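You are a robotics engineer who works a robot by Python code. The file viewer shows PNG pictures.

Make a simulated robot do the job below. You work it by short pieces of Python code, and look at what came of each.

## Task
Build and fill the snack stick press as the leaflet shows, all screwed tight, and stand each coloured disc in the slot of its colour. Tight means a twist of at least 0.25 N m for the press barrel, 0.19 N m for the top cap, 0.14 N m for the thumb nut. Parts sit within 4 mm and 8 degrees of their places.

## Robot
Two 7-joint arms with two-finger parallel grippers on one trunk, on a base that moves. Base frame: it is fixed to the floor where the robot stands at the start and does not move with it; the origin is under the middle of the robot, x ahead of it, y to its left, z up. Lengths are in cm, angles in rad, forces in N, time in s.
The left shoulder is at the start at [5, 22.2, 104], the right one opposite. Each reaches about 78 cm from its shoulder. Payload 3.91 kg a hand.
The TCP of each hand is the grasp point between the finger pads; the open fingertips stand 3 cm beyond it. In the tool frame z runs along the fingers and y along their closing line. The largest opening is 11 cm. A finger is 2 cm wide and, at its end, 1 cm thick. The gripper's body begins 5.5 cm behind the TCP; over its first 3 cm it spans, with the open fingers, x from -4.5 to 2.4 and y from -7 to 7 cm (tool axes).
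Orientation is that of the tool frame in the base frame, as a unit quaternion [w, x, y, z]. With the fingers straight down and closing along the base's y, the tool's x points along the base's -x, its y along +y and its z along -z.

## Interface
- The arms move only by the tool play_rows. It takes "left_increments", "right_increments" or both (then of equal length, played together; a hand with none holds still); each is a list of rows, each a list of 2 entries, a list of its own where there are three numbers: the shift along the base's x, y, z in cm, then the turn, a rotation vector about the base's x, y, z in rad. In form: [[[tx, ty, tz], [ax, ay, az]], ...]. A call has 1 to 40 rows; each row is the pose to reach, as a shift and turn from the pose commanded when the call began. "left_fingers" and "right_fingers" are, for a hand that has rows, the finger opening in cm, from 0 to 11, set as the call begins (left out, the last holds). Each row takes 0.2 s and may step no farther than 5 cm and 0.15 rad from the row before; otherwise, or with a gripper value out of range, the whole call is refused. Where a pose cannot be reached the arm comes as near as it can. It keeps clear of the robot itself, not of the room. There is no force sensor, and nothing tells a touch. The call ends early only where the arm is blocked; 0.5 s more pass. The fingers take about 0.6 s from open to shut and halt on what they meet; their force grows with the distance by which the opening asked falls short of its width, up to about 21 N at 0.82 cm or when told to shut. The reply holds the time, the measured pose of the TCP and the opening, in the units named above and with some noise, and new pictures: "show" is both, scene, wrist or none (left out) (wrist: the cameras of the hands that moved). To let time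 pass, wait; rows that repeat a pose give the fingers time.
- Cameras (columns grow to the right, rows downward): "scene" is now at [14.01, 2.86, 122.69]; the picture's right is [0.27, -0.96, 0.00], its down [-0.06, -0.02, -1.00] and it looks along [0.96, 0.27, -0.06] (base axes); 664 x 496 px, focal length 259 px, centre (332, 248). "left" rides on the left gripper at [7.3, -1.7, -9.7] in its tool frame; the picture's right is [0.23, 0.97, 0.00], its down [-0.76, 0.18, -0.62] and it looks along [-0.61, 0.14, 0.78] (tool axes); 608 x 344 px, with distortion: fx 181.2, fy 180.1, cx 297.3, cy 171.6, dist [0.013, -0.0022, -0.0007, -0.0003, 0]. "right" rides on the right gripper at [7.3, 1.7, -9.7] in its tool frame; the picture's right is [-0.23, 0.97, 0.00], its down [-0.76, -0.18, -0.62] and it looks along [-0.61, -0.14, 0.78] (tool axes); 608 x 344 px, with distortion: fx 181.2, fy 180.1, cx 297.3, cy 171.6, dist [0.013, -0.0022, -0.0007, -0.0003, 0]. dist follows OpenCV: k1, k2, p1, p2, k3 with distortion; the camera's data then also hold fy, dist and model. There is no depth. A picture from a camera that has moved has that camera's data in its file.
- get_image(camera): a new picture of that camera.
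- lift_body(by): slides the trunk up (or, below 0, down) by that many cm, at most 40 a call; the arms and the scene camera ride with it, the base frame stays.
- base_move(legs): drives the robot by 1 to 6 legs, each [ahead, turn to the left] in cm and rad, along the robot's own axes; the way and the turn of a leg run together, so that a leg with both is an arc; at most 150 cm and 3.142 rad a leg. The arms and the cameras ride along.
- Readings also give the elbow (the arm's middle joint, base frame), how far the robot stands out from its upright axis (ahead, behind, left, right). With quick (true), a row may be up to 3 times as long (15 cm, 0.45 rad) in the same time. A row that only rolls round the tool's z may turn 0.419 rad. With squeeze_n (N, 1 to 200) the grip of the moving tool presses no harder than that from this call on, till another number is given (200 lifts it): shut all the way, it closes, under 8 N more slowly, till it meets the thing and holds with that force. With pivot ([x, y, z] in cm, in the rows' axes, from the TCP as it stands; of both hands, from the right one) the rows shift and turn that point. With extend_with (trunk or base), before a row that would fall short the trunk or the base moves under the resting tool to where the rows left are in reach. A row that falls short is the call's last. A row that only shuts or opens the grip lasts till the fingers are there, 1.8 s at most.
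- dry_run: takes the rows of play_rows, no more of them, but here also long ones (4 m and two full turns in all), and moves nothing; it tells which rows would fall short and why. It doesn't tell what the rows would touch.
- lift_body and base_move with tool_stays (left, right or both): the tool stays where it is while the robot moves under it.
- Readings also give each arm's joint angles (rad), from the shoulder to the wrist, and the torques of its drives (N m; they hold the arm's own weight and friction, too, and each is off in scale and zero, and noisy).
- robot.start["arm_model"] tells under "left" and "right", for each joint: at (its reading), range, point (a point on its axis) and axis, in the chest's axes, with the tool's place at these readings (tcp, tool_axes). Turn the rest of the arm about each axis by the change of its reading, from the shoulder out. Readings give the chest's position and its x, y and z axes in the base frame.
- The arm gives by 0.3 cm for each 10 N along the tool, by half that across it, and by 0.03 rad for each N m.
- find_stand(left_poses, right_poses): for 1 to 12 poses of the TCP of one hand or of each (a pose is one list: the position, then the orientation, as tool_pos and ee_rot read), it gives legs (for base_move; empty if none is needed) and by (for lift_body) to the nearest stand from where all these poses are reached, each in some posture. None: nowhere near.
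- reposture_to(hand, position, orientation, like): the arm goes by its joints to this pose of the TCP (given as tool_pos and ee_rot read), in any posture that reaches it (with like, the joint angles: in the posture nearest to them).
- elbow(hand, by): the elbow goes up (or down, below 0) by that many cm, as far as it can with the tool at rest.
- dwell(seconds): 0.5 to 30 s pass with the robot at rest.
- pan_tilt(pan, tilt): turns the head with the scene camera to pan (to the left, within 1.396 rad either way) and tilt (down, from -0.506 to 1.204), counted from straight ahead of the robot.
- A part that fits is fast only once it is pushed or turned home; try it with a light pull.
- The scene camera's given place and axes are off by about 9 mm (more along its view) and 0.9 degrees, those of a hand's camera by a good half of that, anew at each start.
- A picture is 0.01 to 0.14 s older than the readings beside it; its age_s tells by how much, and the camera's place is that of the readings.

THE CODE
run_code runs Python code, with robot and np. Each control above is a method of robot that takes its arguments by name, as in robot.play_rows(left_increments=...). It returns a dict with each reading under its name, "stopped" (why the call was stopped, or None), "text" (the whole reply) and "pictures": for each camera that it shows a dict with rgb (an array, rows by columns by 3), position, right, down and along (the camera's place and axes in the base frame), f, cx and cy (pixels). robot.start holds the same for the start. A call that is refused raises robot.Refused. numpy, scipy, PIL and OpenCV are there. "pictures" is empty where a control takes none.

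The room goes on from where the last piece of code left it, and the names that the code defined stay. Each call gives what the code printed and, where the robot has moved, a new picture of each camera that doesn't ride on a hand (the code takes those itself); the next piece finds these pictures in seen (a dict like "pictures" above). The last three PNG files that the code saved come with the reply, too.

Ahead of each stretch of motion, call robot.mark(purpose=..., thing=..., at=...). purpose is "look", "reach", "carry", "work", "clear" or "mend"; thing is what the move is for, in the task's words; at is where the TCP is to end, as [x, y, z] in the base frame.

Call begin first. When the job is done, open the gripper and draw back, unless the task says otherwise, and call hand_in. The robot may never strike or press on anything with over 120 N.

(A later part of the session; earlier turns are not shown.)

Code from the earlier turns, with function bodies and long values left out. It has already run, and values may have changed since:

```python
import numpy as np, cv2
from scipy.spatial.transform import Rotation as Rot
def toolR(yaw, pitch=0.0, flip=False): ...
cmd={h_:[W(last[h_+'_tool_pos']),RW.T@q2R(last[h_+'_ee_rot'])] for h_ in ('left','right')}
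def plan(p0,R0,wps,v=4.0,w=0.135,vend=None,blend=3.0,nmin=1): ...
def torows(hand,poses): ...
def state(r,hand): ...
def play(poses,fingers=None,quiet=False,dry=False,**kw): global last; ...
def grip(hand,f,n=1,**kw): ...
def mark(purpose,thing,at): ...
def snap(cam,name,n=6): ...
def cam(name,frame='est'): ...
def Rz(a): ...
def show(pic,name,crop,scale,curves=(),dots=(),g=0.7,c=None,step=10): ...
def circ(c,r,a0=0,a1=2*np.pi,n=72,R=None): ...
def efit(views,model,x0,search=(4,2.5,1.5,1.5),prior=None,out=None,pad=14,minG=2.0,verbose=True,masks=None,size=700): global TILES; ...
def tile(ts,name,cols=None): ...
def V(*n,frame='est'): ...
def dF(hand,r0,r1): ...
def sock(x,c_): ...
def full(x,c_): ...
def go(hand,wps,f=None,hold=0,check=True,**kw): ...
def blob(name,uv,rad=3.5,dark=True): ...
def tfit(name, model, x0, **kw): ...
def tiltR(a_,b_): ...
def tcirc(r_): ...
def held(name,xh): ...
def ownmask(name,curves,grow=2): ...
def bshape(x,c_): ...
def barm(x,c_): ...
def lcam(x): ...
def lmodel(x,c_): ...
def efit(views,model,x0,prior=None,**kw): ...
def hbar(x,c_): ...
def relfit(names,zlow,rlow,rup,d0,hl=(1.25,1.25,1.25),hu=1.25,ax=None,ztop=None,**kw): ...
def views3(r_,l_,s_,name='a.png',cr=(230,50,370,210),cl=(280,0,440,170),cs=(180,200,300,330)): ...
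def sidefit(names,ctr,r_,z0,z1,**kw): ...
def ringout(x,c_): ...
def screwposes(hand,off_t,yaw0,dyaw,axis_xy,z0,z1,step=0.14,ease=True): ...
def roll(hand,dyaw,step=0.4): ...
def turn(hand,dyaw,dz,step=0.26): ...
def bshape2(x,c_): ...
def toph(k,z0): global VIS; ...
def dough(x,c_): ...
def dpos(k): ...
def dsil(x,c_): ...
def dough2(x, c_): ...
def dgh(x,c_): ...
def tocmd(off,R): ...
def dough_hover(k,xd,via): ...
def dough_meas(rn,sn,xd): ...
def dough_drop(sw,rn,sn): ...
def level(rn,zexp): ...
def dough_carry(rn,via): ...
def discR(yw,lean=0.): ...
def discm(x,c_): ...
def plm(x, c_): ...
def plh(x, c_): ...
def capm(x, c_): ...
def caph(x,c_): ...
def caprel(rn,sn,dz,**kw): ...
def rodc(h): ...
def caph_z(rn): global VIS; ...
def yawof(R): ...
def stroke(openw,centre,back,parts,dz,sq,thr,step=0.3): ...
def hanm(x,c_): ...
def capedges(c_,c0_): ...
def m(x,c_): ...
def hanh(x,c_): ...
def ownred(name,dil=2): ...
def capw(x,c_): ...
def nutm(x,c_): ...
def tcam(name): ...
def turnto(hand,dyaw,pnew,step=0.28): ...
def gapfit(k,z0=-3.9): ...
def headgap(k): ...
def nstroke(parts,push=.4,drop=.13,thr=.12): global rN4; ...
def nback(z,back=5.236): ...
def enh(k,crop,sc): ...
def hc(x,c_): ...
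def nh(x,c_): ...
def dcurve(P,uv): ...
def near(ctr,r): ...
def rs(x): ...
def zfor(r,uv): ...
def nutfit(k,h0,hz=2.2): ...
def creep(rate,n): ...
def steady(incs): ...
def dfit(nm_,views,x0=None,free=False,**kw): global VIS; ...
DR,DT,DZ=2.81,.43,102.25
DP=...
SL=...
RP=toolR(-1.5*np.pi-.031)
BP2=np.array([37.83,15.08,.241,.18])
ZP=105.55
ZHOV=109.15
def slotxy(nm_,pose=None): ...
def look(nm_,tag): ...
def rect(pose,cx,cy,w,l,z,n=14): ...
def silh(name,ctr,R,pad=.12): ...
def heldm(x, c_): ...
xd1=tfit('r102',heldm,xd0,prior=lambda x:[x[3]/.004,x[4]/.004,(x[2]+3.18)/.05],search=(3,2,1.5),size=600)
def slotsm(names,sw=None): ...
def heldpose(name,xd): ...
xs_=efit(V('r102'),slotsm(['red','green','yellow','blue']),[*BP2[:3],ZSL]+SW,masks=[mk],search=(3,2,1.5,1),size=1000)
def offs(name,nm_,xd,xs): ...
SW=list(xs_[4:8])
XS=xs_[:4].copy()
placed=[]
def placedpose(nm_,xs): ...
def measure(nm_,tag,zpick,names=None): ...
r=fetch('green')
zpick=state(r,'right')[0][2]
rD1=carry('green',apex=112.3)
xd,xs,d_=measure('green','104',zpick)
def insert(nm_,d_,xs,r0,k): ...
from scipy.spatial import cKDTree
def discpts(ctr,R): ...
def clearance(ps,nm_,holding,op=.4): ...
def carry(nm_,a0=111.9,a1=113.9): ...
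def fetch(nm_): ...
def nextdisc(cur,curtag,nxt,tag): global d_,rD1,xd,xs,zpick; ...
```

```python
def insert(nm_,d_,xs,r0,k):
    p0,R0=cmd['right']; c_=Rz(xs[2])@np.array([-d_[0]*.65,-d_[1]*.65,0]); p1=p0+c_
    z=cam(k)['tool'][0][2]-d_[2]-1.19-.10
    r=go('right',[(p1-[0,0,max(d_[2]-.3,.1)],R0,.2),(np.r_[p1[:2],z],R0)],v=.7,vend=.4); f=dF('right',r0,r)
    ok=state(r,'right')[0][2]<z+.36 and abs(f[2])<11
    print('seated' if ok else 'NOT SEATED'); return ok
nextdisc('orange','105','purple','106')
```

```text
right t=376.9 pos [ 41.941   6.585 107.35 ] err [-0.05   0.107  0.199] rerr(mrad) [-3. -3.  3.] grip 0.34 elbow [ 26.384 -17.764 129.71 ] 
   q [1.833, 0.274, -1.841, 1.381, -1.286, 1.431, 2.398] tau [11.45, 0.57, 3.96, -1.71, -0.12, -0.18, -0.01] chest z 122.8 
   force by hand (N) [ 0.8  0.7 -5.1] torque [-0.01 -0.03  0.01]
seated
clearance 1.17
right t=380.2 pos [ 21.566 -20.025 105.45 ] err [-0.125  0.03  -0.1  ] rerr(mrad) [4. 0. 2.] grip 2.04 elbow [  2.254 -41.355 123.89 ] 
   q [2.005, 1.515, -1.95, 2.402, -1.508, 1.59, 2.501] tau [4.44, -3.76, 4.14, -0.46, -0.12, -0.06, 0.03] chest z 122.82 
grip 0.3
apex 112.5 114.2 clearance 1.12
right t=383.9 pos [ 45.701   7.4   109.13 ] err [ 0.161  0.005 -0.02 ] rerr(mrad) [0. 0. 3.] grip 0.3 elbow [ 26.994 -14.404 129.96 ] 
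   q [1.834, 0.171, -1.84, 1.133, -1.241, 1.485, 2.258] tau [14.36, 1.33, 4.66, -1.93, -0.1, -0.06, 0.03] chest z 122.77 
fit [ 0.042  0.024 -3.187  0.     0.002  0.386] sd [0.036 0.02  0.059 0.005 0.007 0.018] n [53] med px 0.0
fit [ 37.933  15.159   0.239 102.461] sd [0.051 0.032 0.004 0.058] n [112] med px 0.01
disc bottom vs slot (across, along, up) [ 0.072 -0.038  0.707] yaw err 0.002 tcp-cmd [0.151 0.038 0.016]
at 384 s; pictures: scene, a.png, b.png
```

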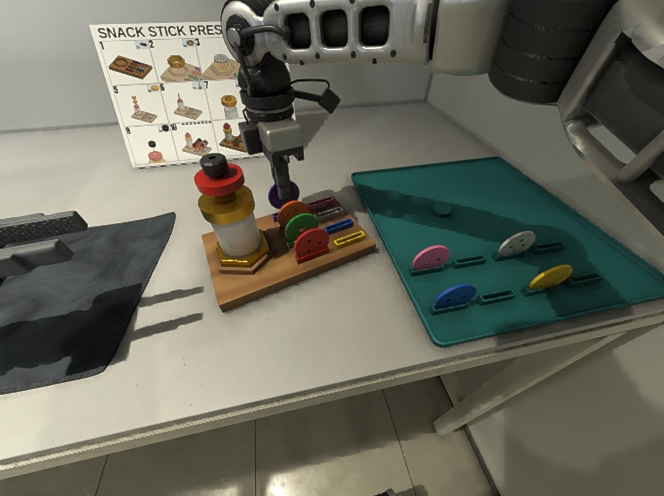

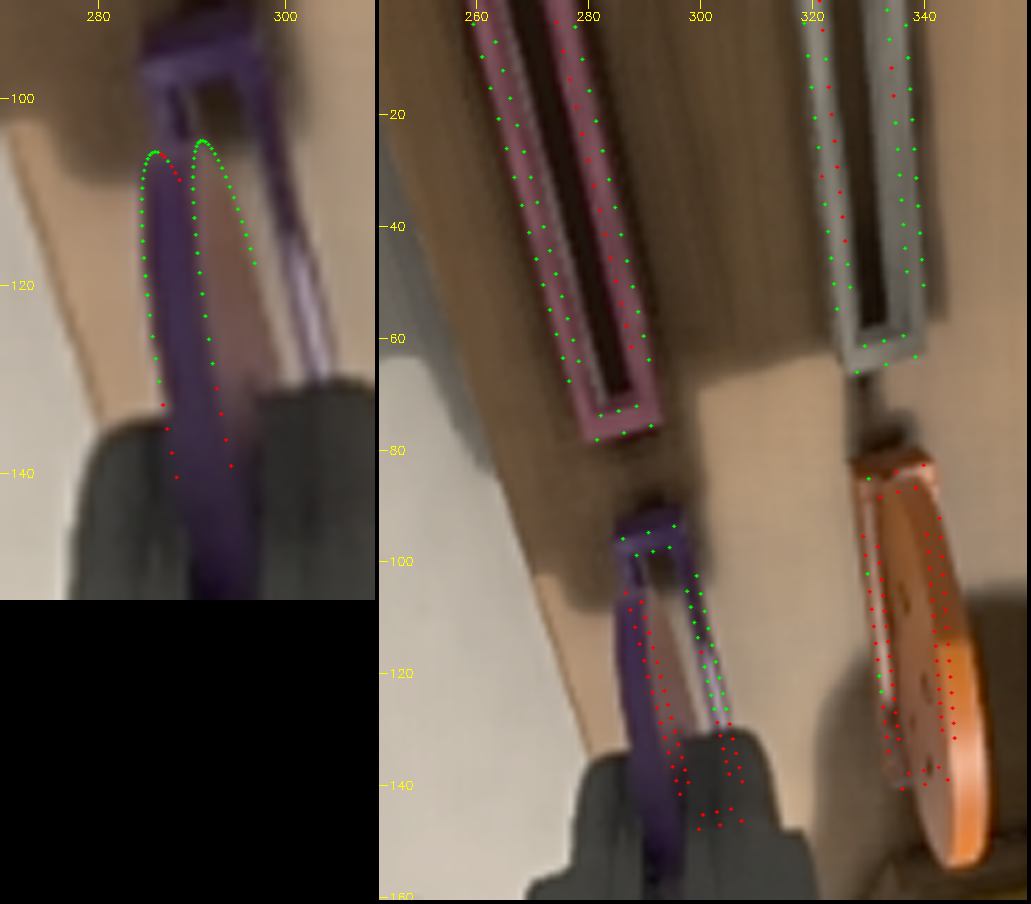

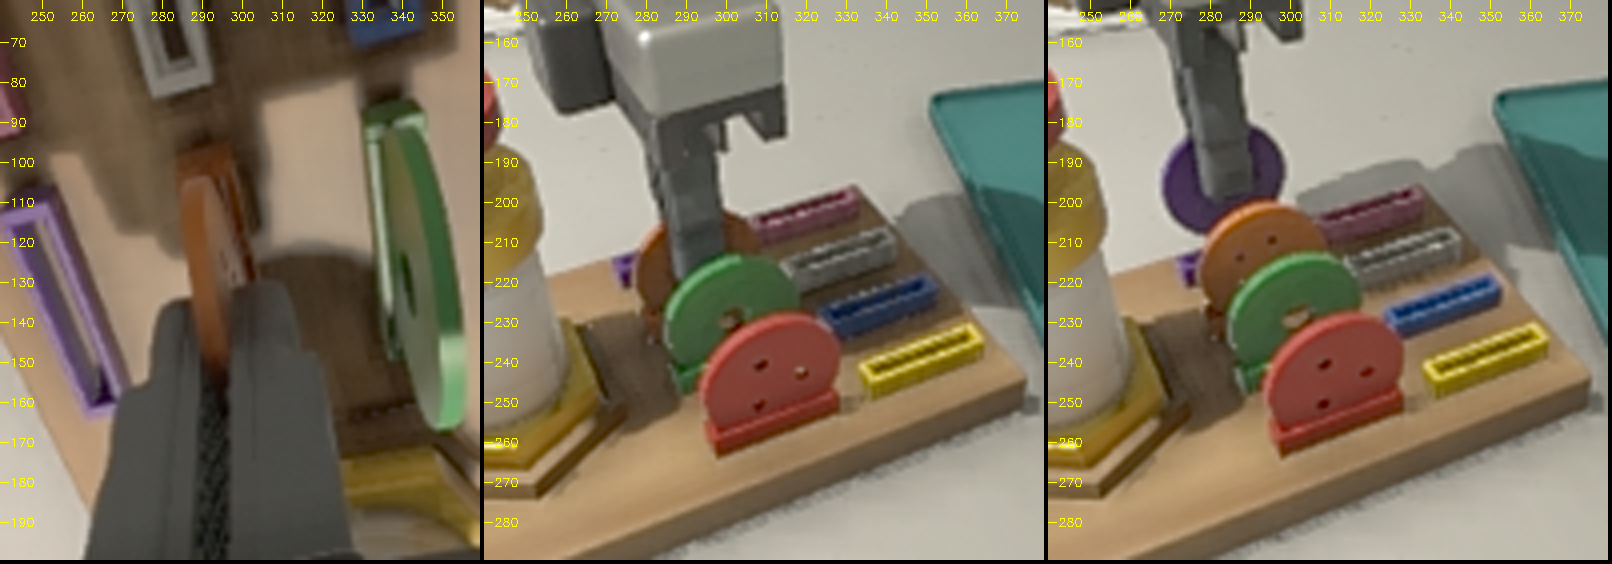

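```python
_measure=measure
def measure(nm_,tag,zpick,names=None):
    if SL[nm_][1]<-12: names=[q for q in SL if abs(SL[q][0]-SL[nm_][0])<(8 if SL[q][1]<-12 else 4) and (SL[q][1]<-12)]
    return _measure(nm_,tag,zpick,names)
nextdisc('purple','106','pink','107')
```

```text
right t=385.1 pos [ 45.496   7.506 107.26 ] err [0.007 0.097 0.092] rerr(mrad) [ 4. -5.  3.] grip 0.3 elbow [ 27.076 -14.6   129.08 ] 
   q [1.806, 0.18, -1.854, 1.159, -1.262, 1.445, 2.276] tau [14.02, 0.96, 4.36, -1.28, 0.21, 0.26, -0.01] chest z 122.77 
   force by hand (N) [-2.3 -0.4 -0.4] torque [-0.   -0.    0.04]
seated
clearance 0.98
right t=387.8 pos [ 29.008 -12.733 105.51 ] err [ 0.128  0.017 -0.04 ] rerr(mrad) [4. 0. 5.] grip 2.01 elbow [ 13.453 -36.391 128.96 ] 
   q [2.014, 1.063, -2.019, 2.169, -1.424, 1.407, 2.66] tau [8.31, -1.84, 4.81, -1.01, -0.03, 0.03, -0.03] chest z 122.75 
grip 0.33
apex 113.5 115.0 clearance 0.99
right t=391.2 pos [ 47.173   0.788 109.24 ] err [ 0.033 -0.04   0.09 ] rerr(mrad) [0. 3. 5.] grip 0.31 elbow [ 26.26  -18.858 129.88 ] 
   q [1.84, 0.323, -1.854, 1.173, -1.257, 1.497, 2.149] tau [14.49, 0.78, 4.8, -2.0, -0.04, 0.02, 0.01] chest z 122.73 
fit [ 0.07   0.016 -3.208  0.002 -0.     0.39 ] sd [0.038 0.021 0.059 0.006 0.007 0.019] n [53] med px 0.0
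fit [ 37.975  15.1     0.238 102.401] sd [0.057 0.027 0.004 0.051] n [152] med px 0.02
disc bottom vs slot (across, along, up) [-0.113 -0.089  0.773] yaw err 0.004 tcp-cmd [ 0.027 -0.091  0.042]
at 391 s; pictures: scene, a.png, b.png
```

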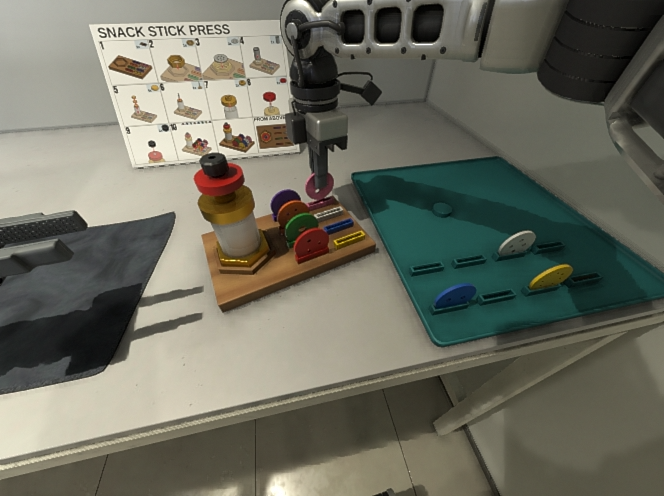

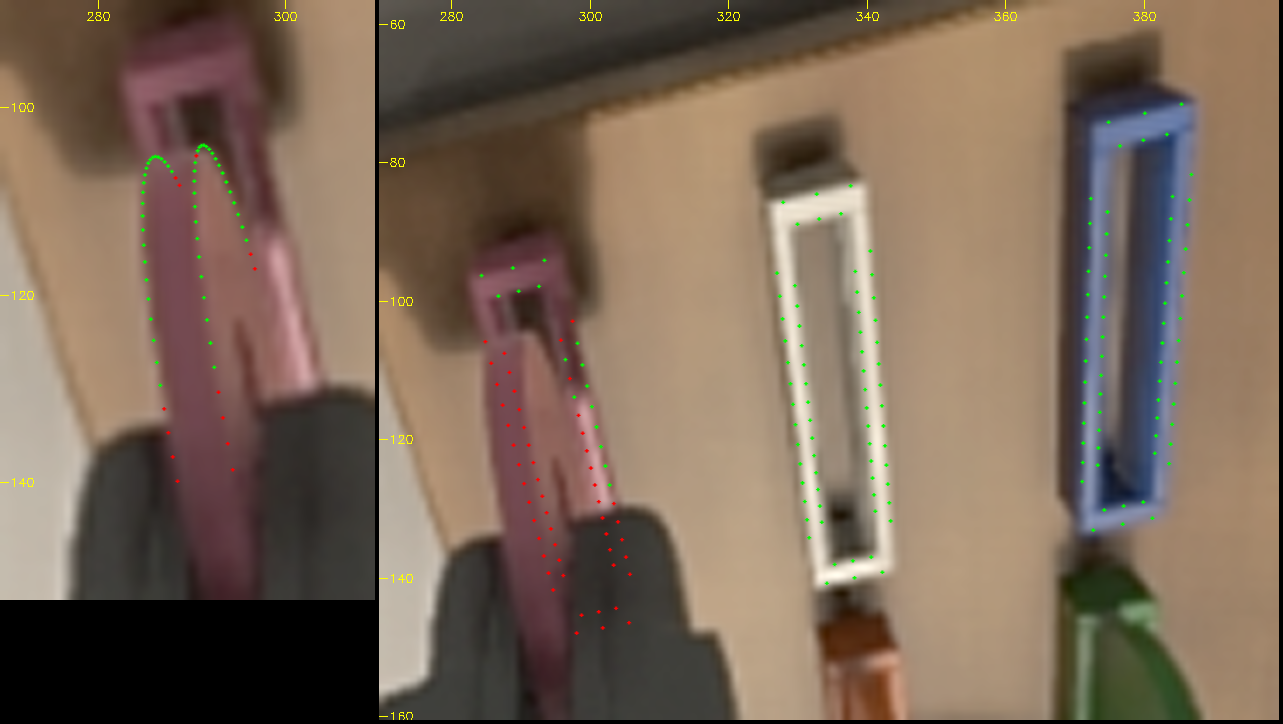

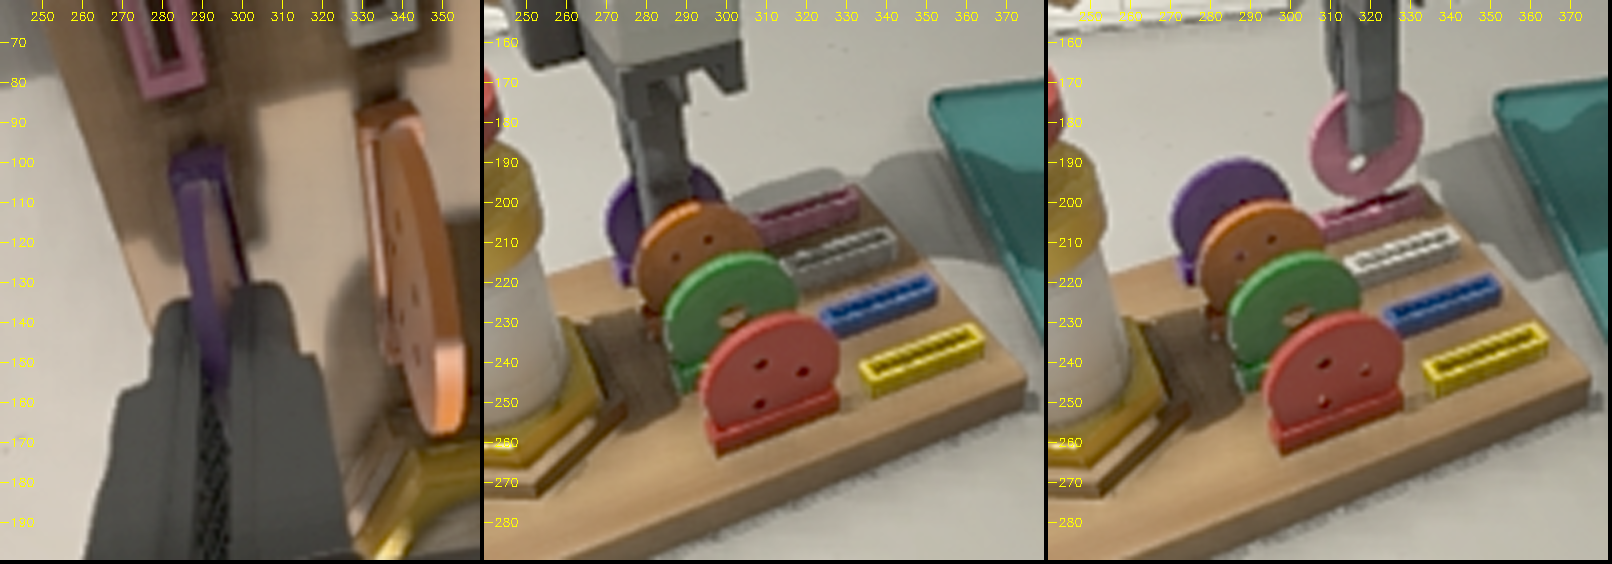

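```python
def carry(nm_):
    p0,R0=cmd['right']; p0=p0.copy(); s_=np.r_[slotxy(nm_),ZHOV]; RS=toolR(-1.5*np.pi+BP2[2])
    for a0_,a1_ in ((110.2,111.2),(111,112),(112.3,111.8),(112.5,112.5),(112.5,114.2),(113.5,115.)):
        wps=[(np.r_[p0[:2],a0_],R0,2.2),(np.r_[s_[:2],a1_],RS,2.0),(s_,RS)]
        cl=clearance(plan(p0,R0,wps,vend=.25),nm_,True)
        if cl>.93: break
    print('apex',a0_,a1_,'clearance',round(cl,2)); assert cl>.9
    mark('carry',nm_+' disc',np.r_[s_[:2],107.3])
    return go('right',wps,vend=.25)
BP2[:2]=[37.87,15.13]
nextdisc('pink','107','white','108')
```

```text
right t=392.5 pos [ 47.217   0.921 107.24 ] err [0.019 0.02  0.111] rerr(mrad) [2. 1. 5.] grip 0.31 elbow [ 26.624 -18.867 128.78 ] 
   q [1.806, 0.319, -1.864, 1.175, -1.276, 1.463, 2.152] tau [12.63, -0.25, 4.08, -2.0, -0.04, -0.02, -0.02] chest z 122.7 
   force by hand (N) [ 0.8  1.  -3.3] torque [-0.15  0.11  0.03]
seated
clearance 2.66
right t=396.0 pos [ 28.382 -27.628 105.47 ] err [-0.041  0.112 -0.08 ] rerr(mrad) [2. 1. 7.] grip 2.05 elbow [  2.942 -41.258 124.18 ] 
   q [2.0, 1.485, -1.967, 2.035, -1.52, 1.587, 2.157] tau [6.64, -3.42, 5.44, -0.49, 0.0, 0.06, -0.01] chest z 122.85 
grip 0.31
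apex 110.2 111.2 clearance 1.0
right t=399.4 pos [ 43.682   0.155 109.1  ] err [ 0.164  0.219 -0.05 ] rerr(mrad) [ 2.  1. -2.] grip 0.31 elbow [ 25.166 -22.106 131.14 ] 
   q [1.88, 0.426, -1.876, 1.405, -1.26, 1.452, 2.269] tau [13.39, 0.24, 5.23, -1.96, -0.09, -0.07, 0.03] chest z 122.91 
fit [ 0.139  0.009 -3.239  0.002  0.     0.396] sd [0.03  0.021 0.059 0.006 0.007 0.019] n [48] med px 0.0
fit [ 38.05   15.116   0.239 102.407] sd [0.06  0.02  0.004 0.044] n [160] med px 0.02
disc bottom vs slot (across, along, up) [0.017 0.011 0.633] yaw err -0.002 tcp-cmd [ 0.164  0.129 -0.062]
at 399 s; pictures: scene, a.png, b.png
```

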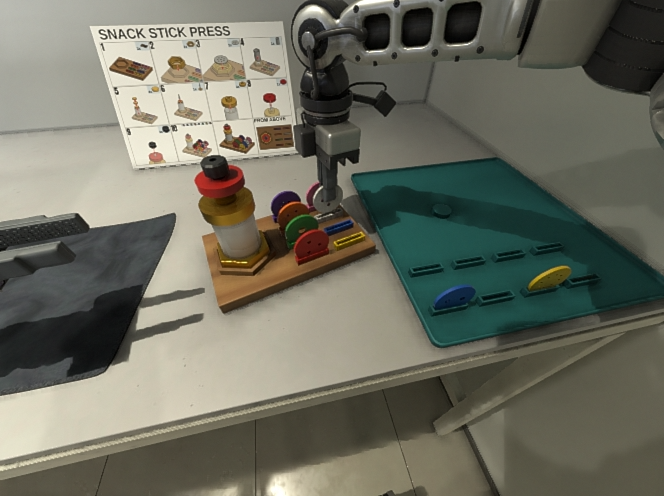

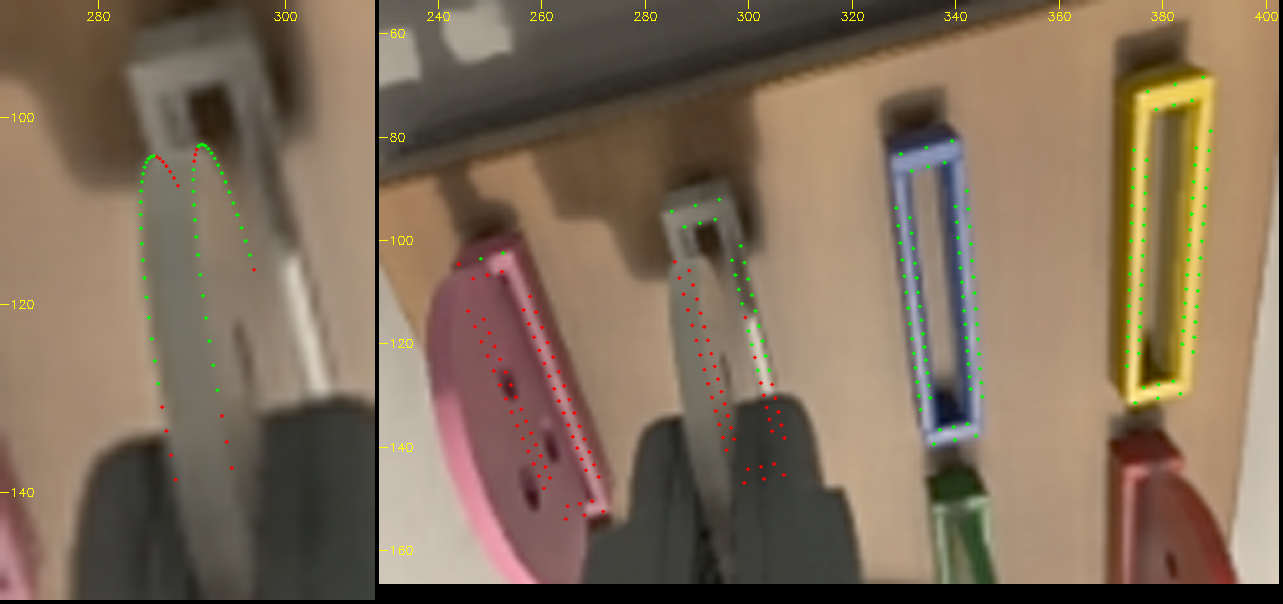

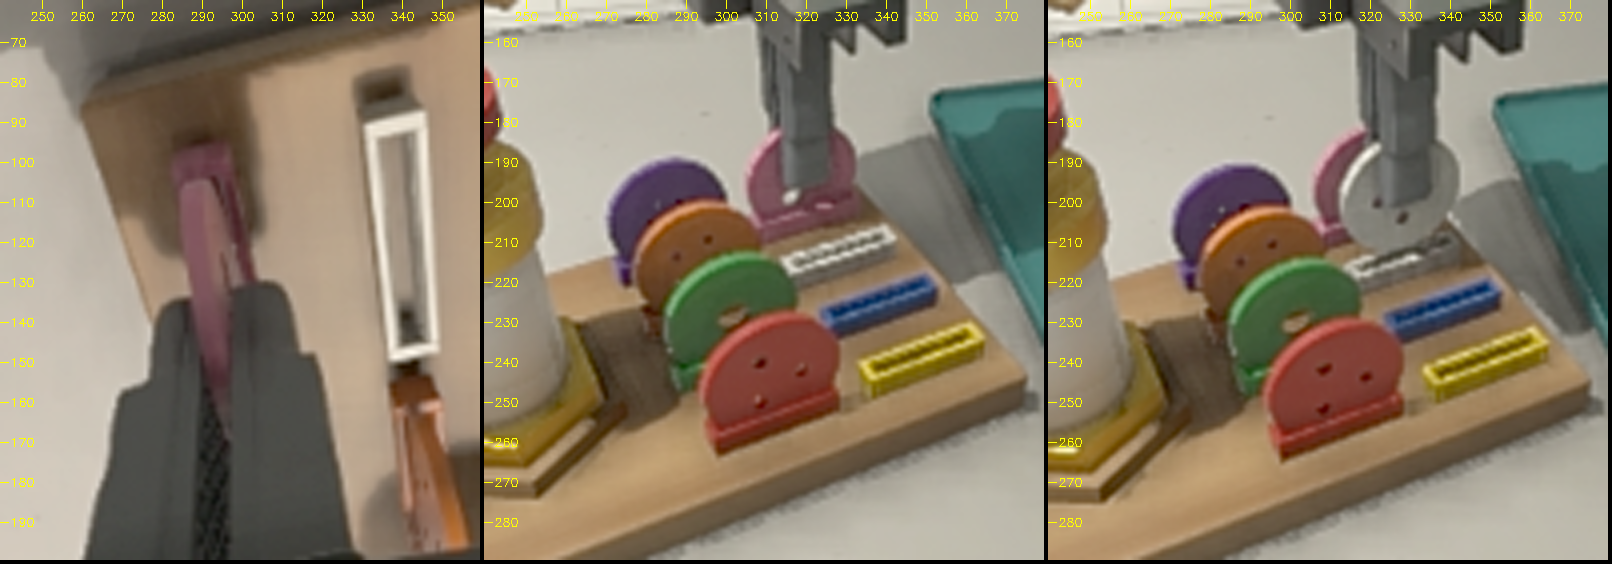

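```python
nextdisc('white','108','blue','109')
```

```text
right t=400.5 pos [ 43.511  -0.078 107.36 ] err [ 0.002 -0.003  0.194] rerr(mrad) [ 2.  1. -2.] grip 0.31 elbow [ 25.109 -21.877 130.1  ] 
   q [1.852, 0.429, -1.888, 1.417, -1.283, 1.421, 2.276] tau [11.51, 0.1, 4.18, -1.37, -0.08, -0.25, 0.03] chest z 122.91 
   force by hand (N) [ 0.   0.6 -4.4] torque [ 0.04 -0.08  0.  ]
seated
clearance 1.4
right t=403.3 pos [ 21.982 -12.447 105.35 ] err [ 0.062  0.113 -0.2  ] rerr(mrad) [0. 0. 3.] grip 2.03 elbow [ 10.236 -38.466 128.13 ] 
   q [2.073, 1.187, -2.035, 2.44, -1.445, 1.438, 2.815] tau [6.36, -2.33, 3.98, -1.08, -0.06, -0.02, -0.04] chest z 122.6 
grip 0.35
apex 110.2 111.2 clearance 1.01
right t=406.1 pos [ 39.957  -0.945 109.31 ] err [0.112 0.015 0.16 ] rerr(mrad) [2. 4. 5.] grip 0.32 elbow [ 23.683 -24.643 131.62 ] 
   q [1.943, 0.518, -1.901, 1.602, -1.246, 1.428, 2.353] tau [12.28, 0.3, 5.38, -1.8, -0.12, -0.06, 0.04] chest z 122.61 
fit [ 0.174  0.003 -3.1   -0.     0.001  0.37 ] sd [0.031 0.022 0.059 0.006 0.007 0.018] n [54] med px 0.0
fit [ 37.925  15.076   0.238 102.45 ] sd [0.083 0.036 0.005 0.099] n [96] med px 0.01
disc bottom vs slot (across, along, up) [ 0.066 -0.142  0.92 ] yaw err 0.004 tcp-cmd [ 0.115 -0.019  0.131]
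at 406 s; pictures: scene, a.png, b.png
```

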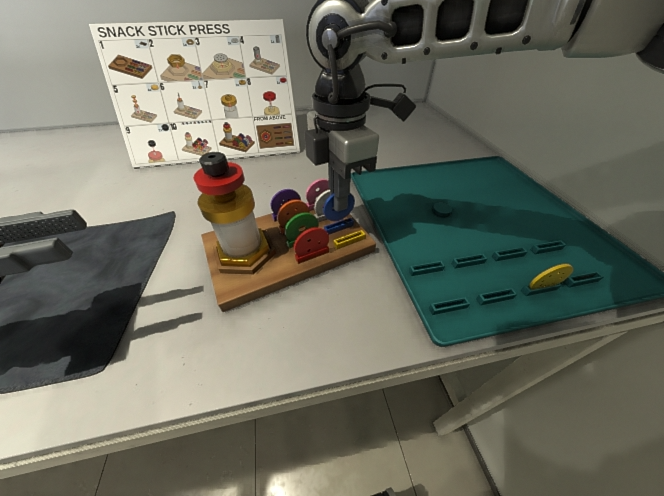

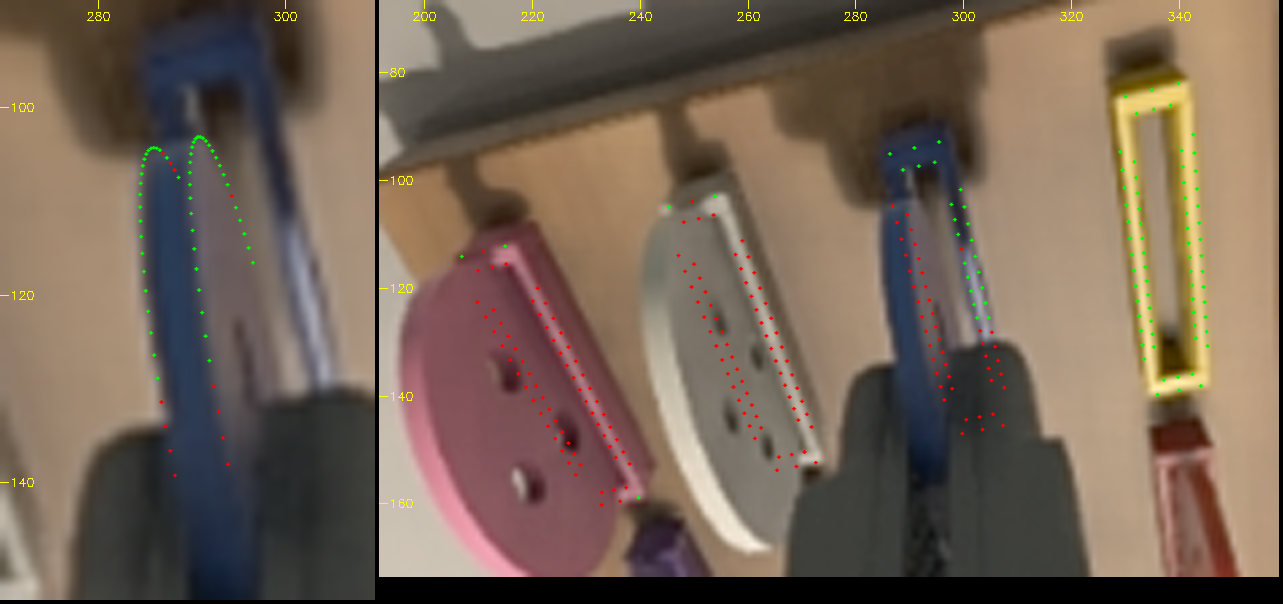

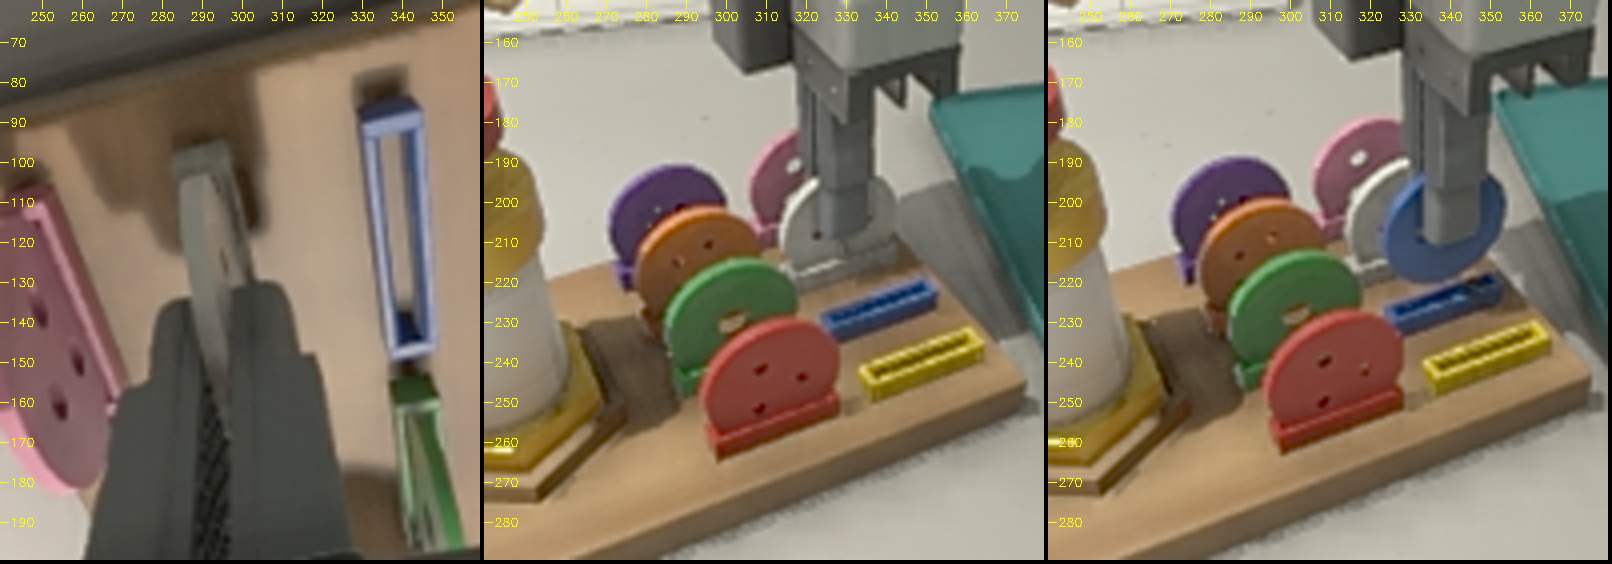

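```python
nextdisc('blue','109','yellow','110')
```

```text
right t=407.5 pos [ 39.842  -0.909 107.26 ] err [ 0.061 -0.028  0.189] rerr(mrad) [2. 1. 5.] grip 0.32 elbow [ 23.896 -24.309 130.76 ] 
   q [1.908, 0.517, -1.916, 1.616, -1.279, 1.391, 2.368] tau [10.73, -1.2, 4.32, -1.84, 0.07, -0.21, 0.02] chest z 122.63 
   force by hand (N) [ 0.9  2.  -4. ] torque [-0.14  0.23  0.02]
seated
clearance 1.44
right t=410.6 pos [ 21.384 -27.537 105.51 ] err [-0.08   0.013 -0.04 ] rerr(mrad) [2. 1. 2.] grip 2.0 elbow [ -3.539 -41.671 120.74 ] 
   q [2.079, 1.731, -1.965, 2.276, -1.559, 1.705, 2.178] tau [3.48, -3.95, 4.79, -0.58, -0.08, -0.02, -0.03] chest z 122.63 
grip 0.34
apex 110.2 111.2 clearance 1.01
right t=414.1 pos [ 36.398  -1.745 109.01 ] err [ 0.215  0.108 -0.14 ] rerr(mrad) [-4. -1. -2.] grip 0.34 elbow [ 22.293 -26.559 132.14 ] 
   q [1.969, 0.599, -1.904, 1.787, -1.271, 1.412, 2.461] tau [11.97, -0.04, 5.28, -1.72, -0.03, 0.04, -0.01] chest z 122.66 
fit [-0.07   0.029 -3.398  0.003  0.001  0.377] sd [0.032 0.02  0.06  0.005 0.007 0.018] n [54] med px 0.01
fit [ 38.071  15.041   0.237 102.517] sd [0.115 0.06  0.006 0.199] n [29] med px 0.0
disc bottom vs slot (across, along, up) [0.125 0.195 0.301] yaw err -0.001 tcp-cmd [ 0.235  0.074 -0.124]
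at 414 s; pictures: scene, a.png, b.png
```

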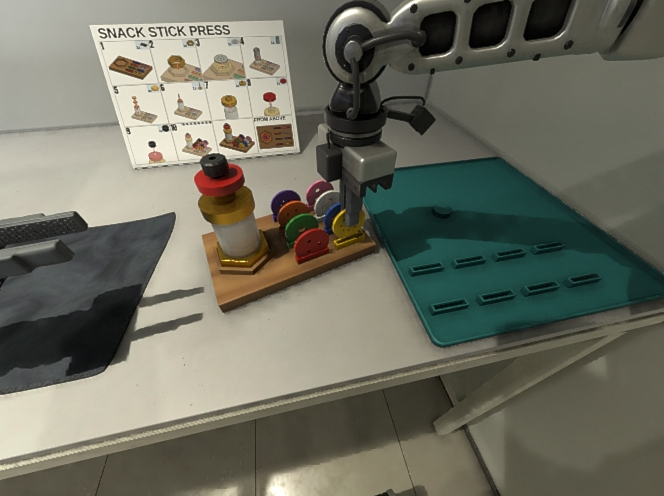

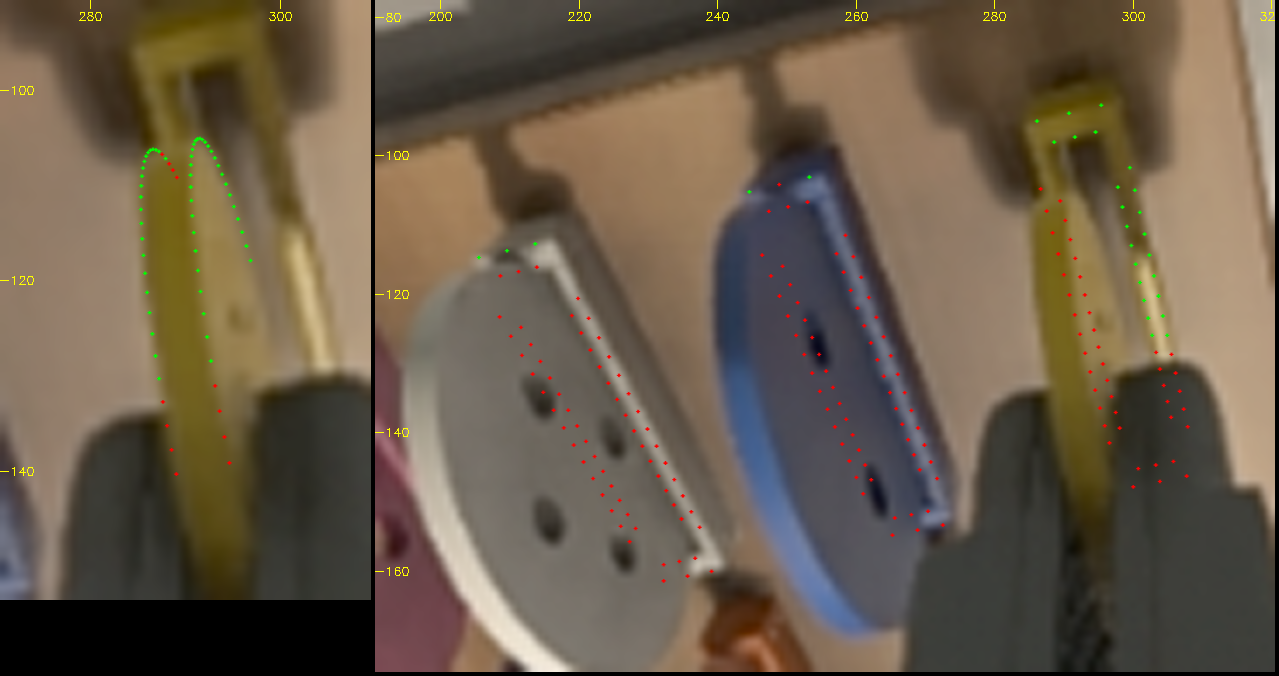

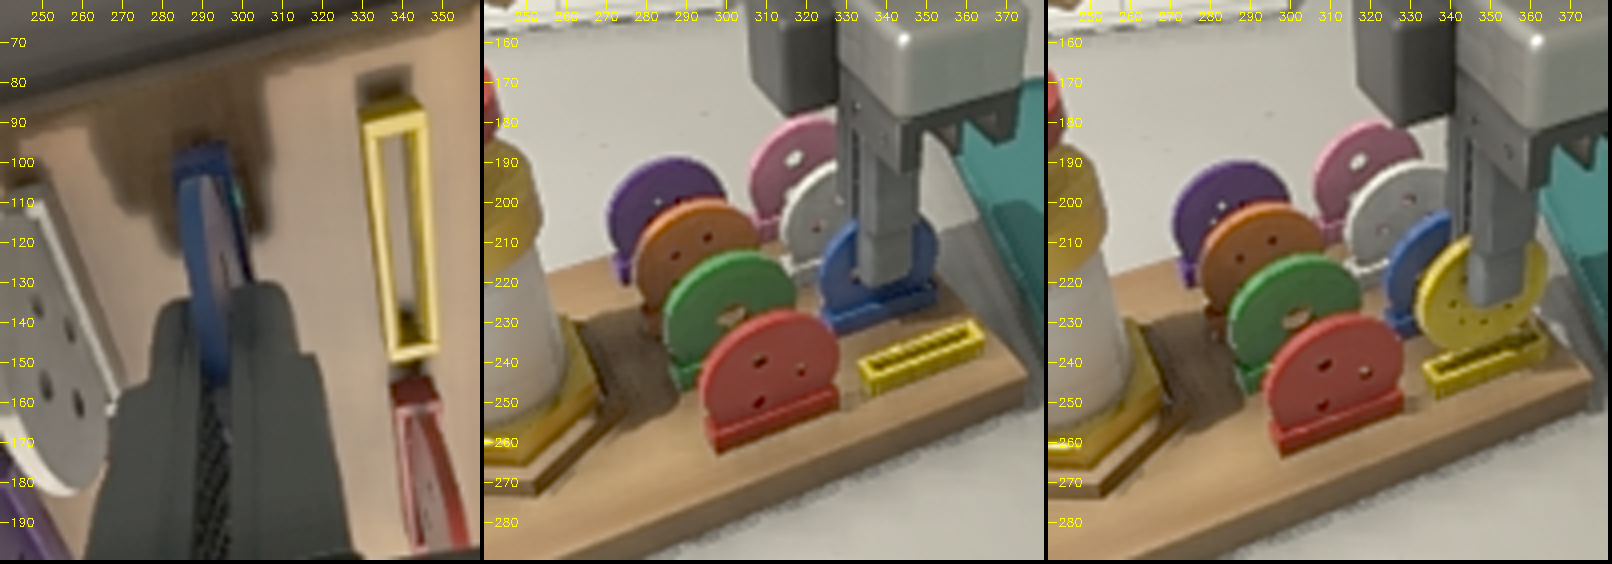

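```python
d_=np.array([.15,.17,.38])
nextdisc('yellow','110',None,None)
```

```text
right t=415.5 pos [ 36.218  -1.92  107.54 ] err [0.104 0.063 0.184] rerr(mrad) [-4. -1. -1.] grip 0.34 elbow [ 22.459 -26.681 131.57 ] 
   q [1.941, 0.604, -1.92, 1.803, -1.304, 1.382, 2.471] tau [11.03, -0.27, 4.52, -1.44, 0.05, -0.11, 0.04] chest z 122.66 
   force by hand (N) [-0.1  0.7 -3. ] torque [ 0.03 -0.01 -0.05]
seated
at 416 s; pictures: scene, b.png
```

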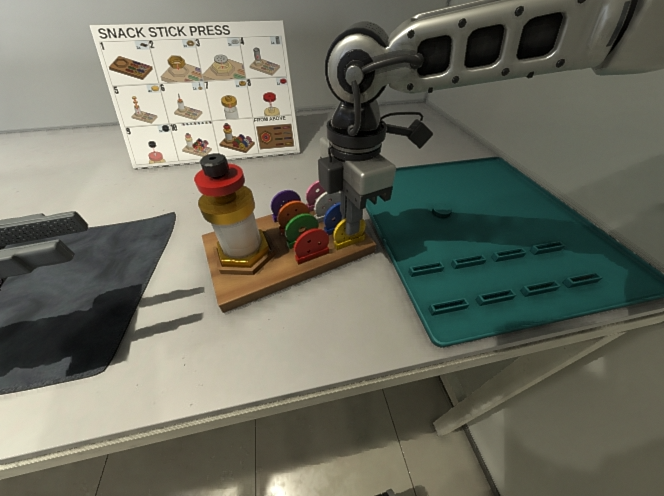

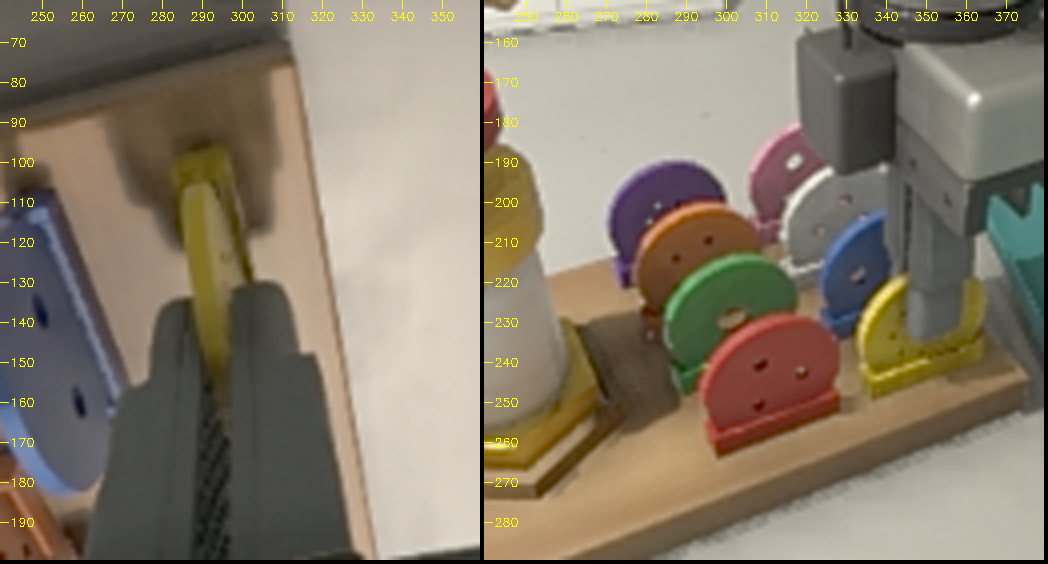

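```python
p0,R0=cmd['right']; p0=p0.copy(); pe=np.array([35.,-10.,119.])
mark('clear','yellow disc',pe)
p1=p0+[0,0,.12]
ps=[(p1,R0)]+plan(p1,R0,[(np.r_[p0[:2],113.5],R0,2.0),(pe,R0)],vend=.3)
d=robot.dry_run(right_increments=torows('right',ps)); assert 'every row' in d['text'],d['text']
r=play({'right':ps},{'right':2.6})
snap('scene','s111',n=16); snap('right','r111',n=12); snap('left','l111',n=12)
show('s111','a.png',(180,135,400,320),7,g=.7)
tile([show('r111',None,(180,60,420,210),4,g=.6),show('l111',None,(180,30,420,210),3.4,g=.6)],'b.png')
```

```text
right t=417.3 pos [ 35.142  -9.844 119.05 ] err [0.142 0.156 0.05 ] rerr(mrad) [-2. -1. -1.] grip 2.6 elbow [ 16.798 -31.948 134.45 ] 
   q [2.168, 0.82, -1.836, 1.78, -1.147, 1.667, 2.278] tau [10.71, -2.18, 5.22, -2.37, 0.02, 0.06, 0.03] chest z 122.62
at 417 s; pictures: scene, a.png, b.png
```

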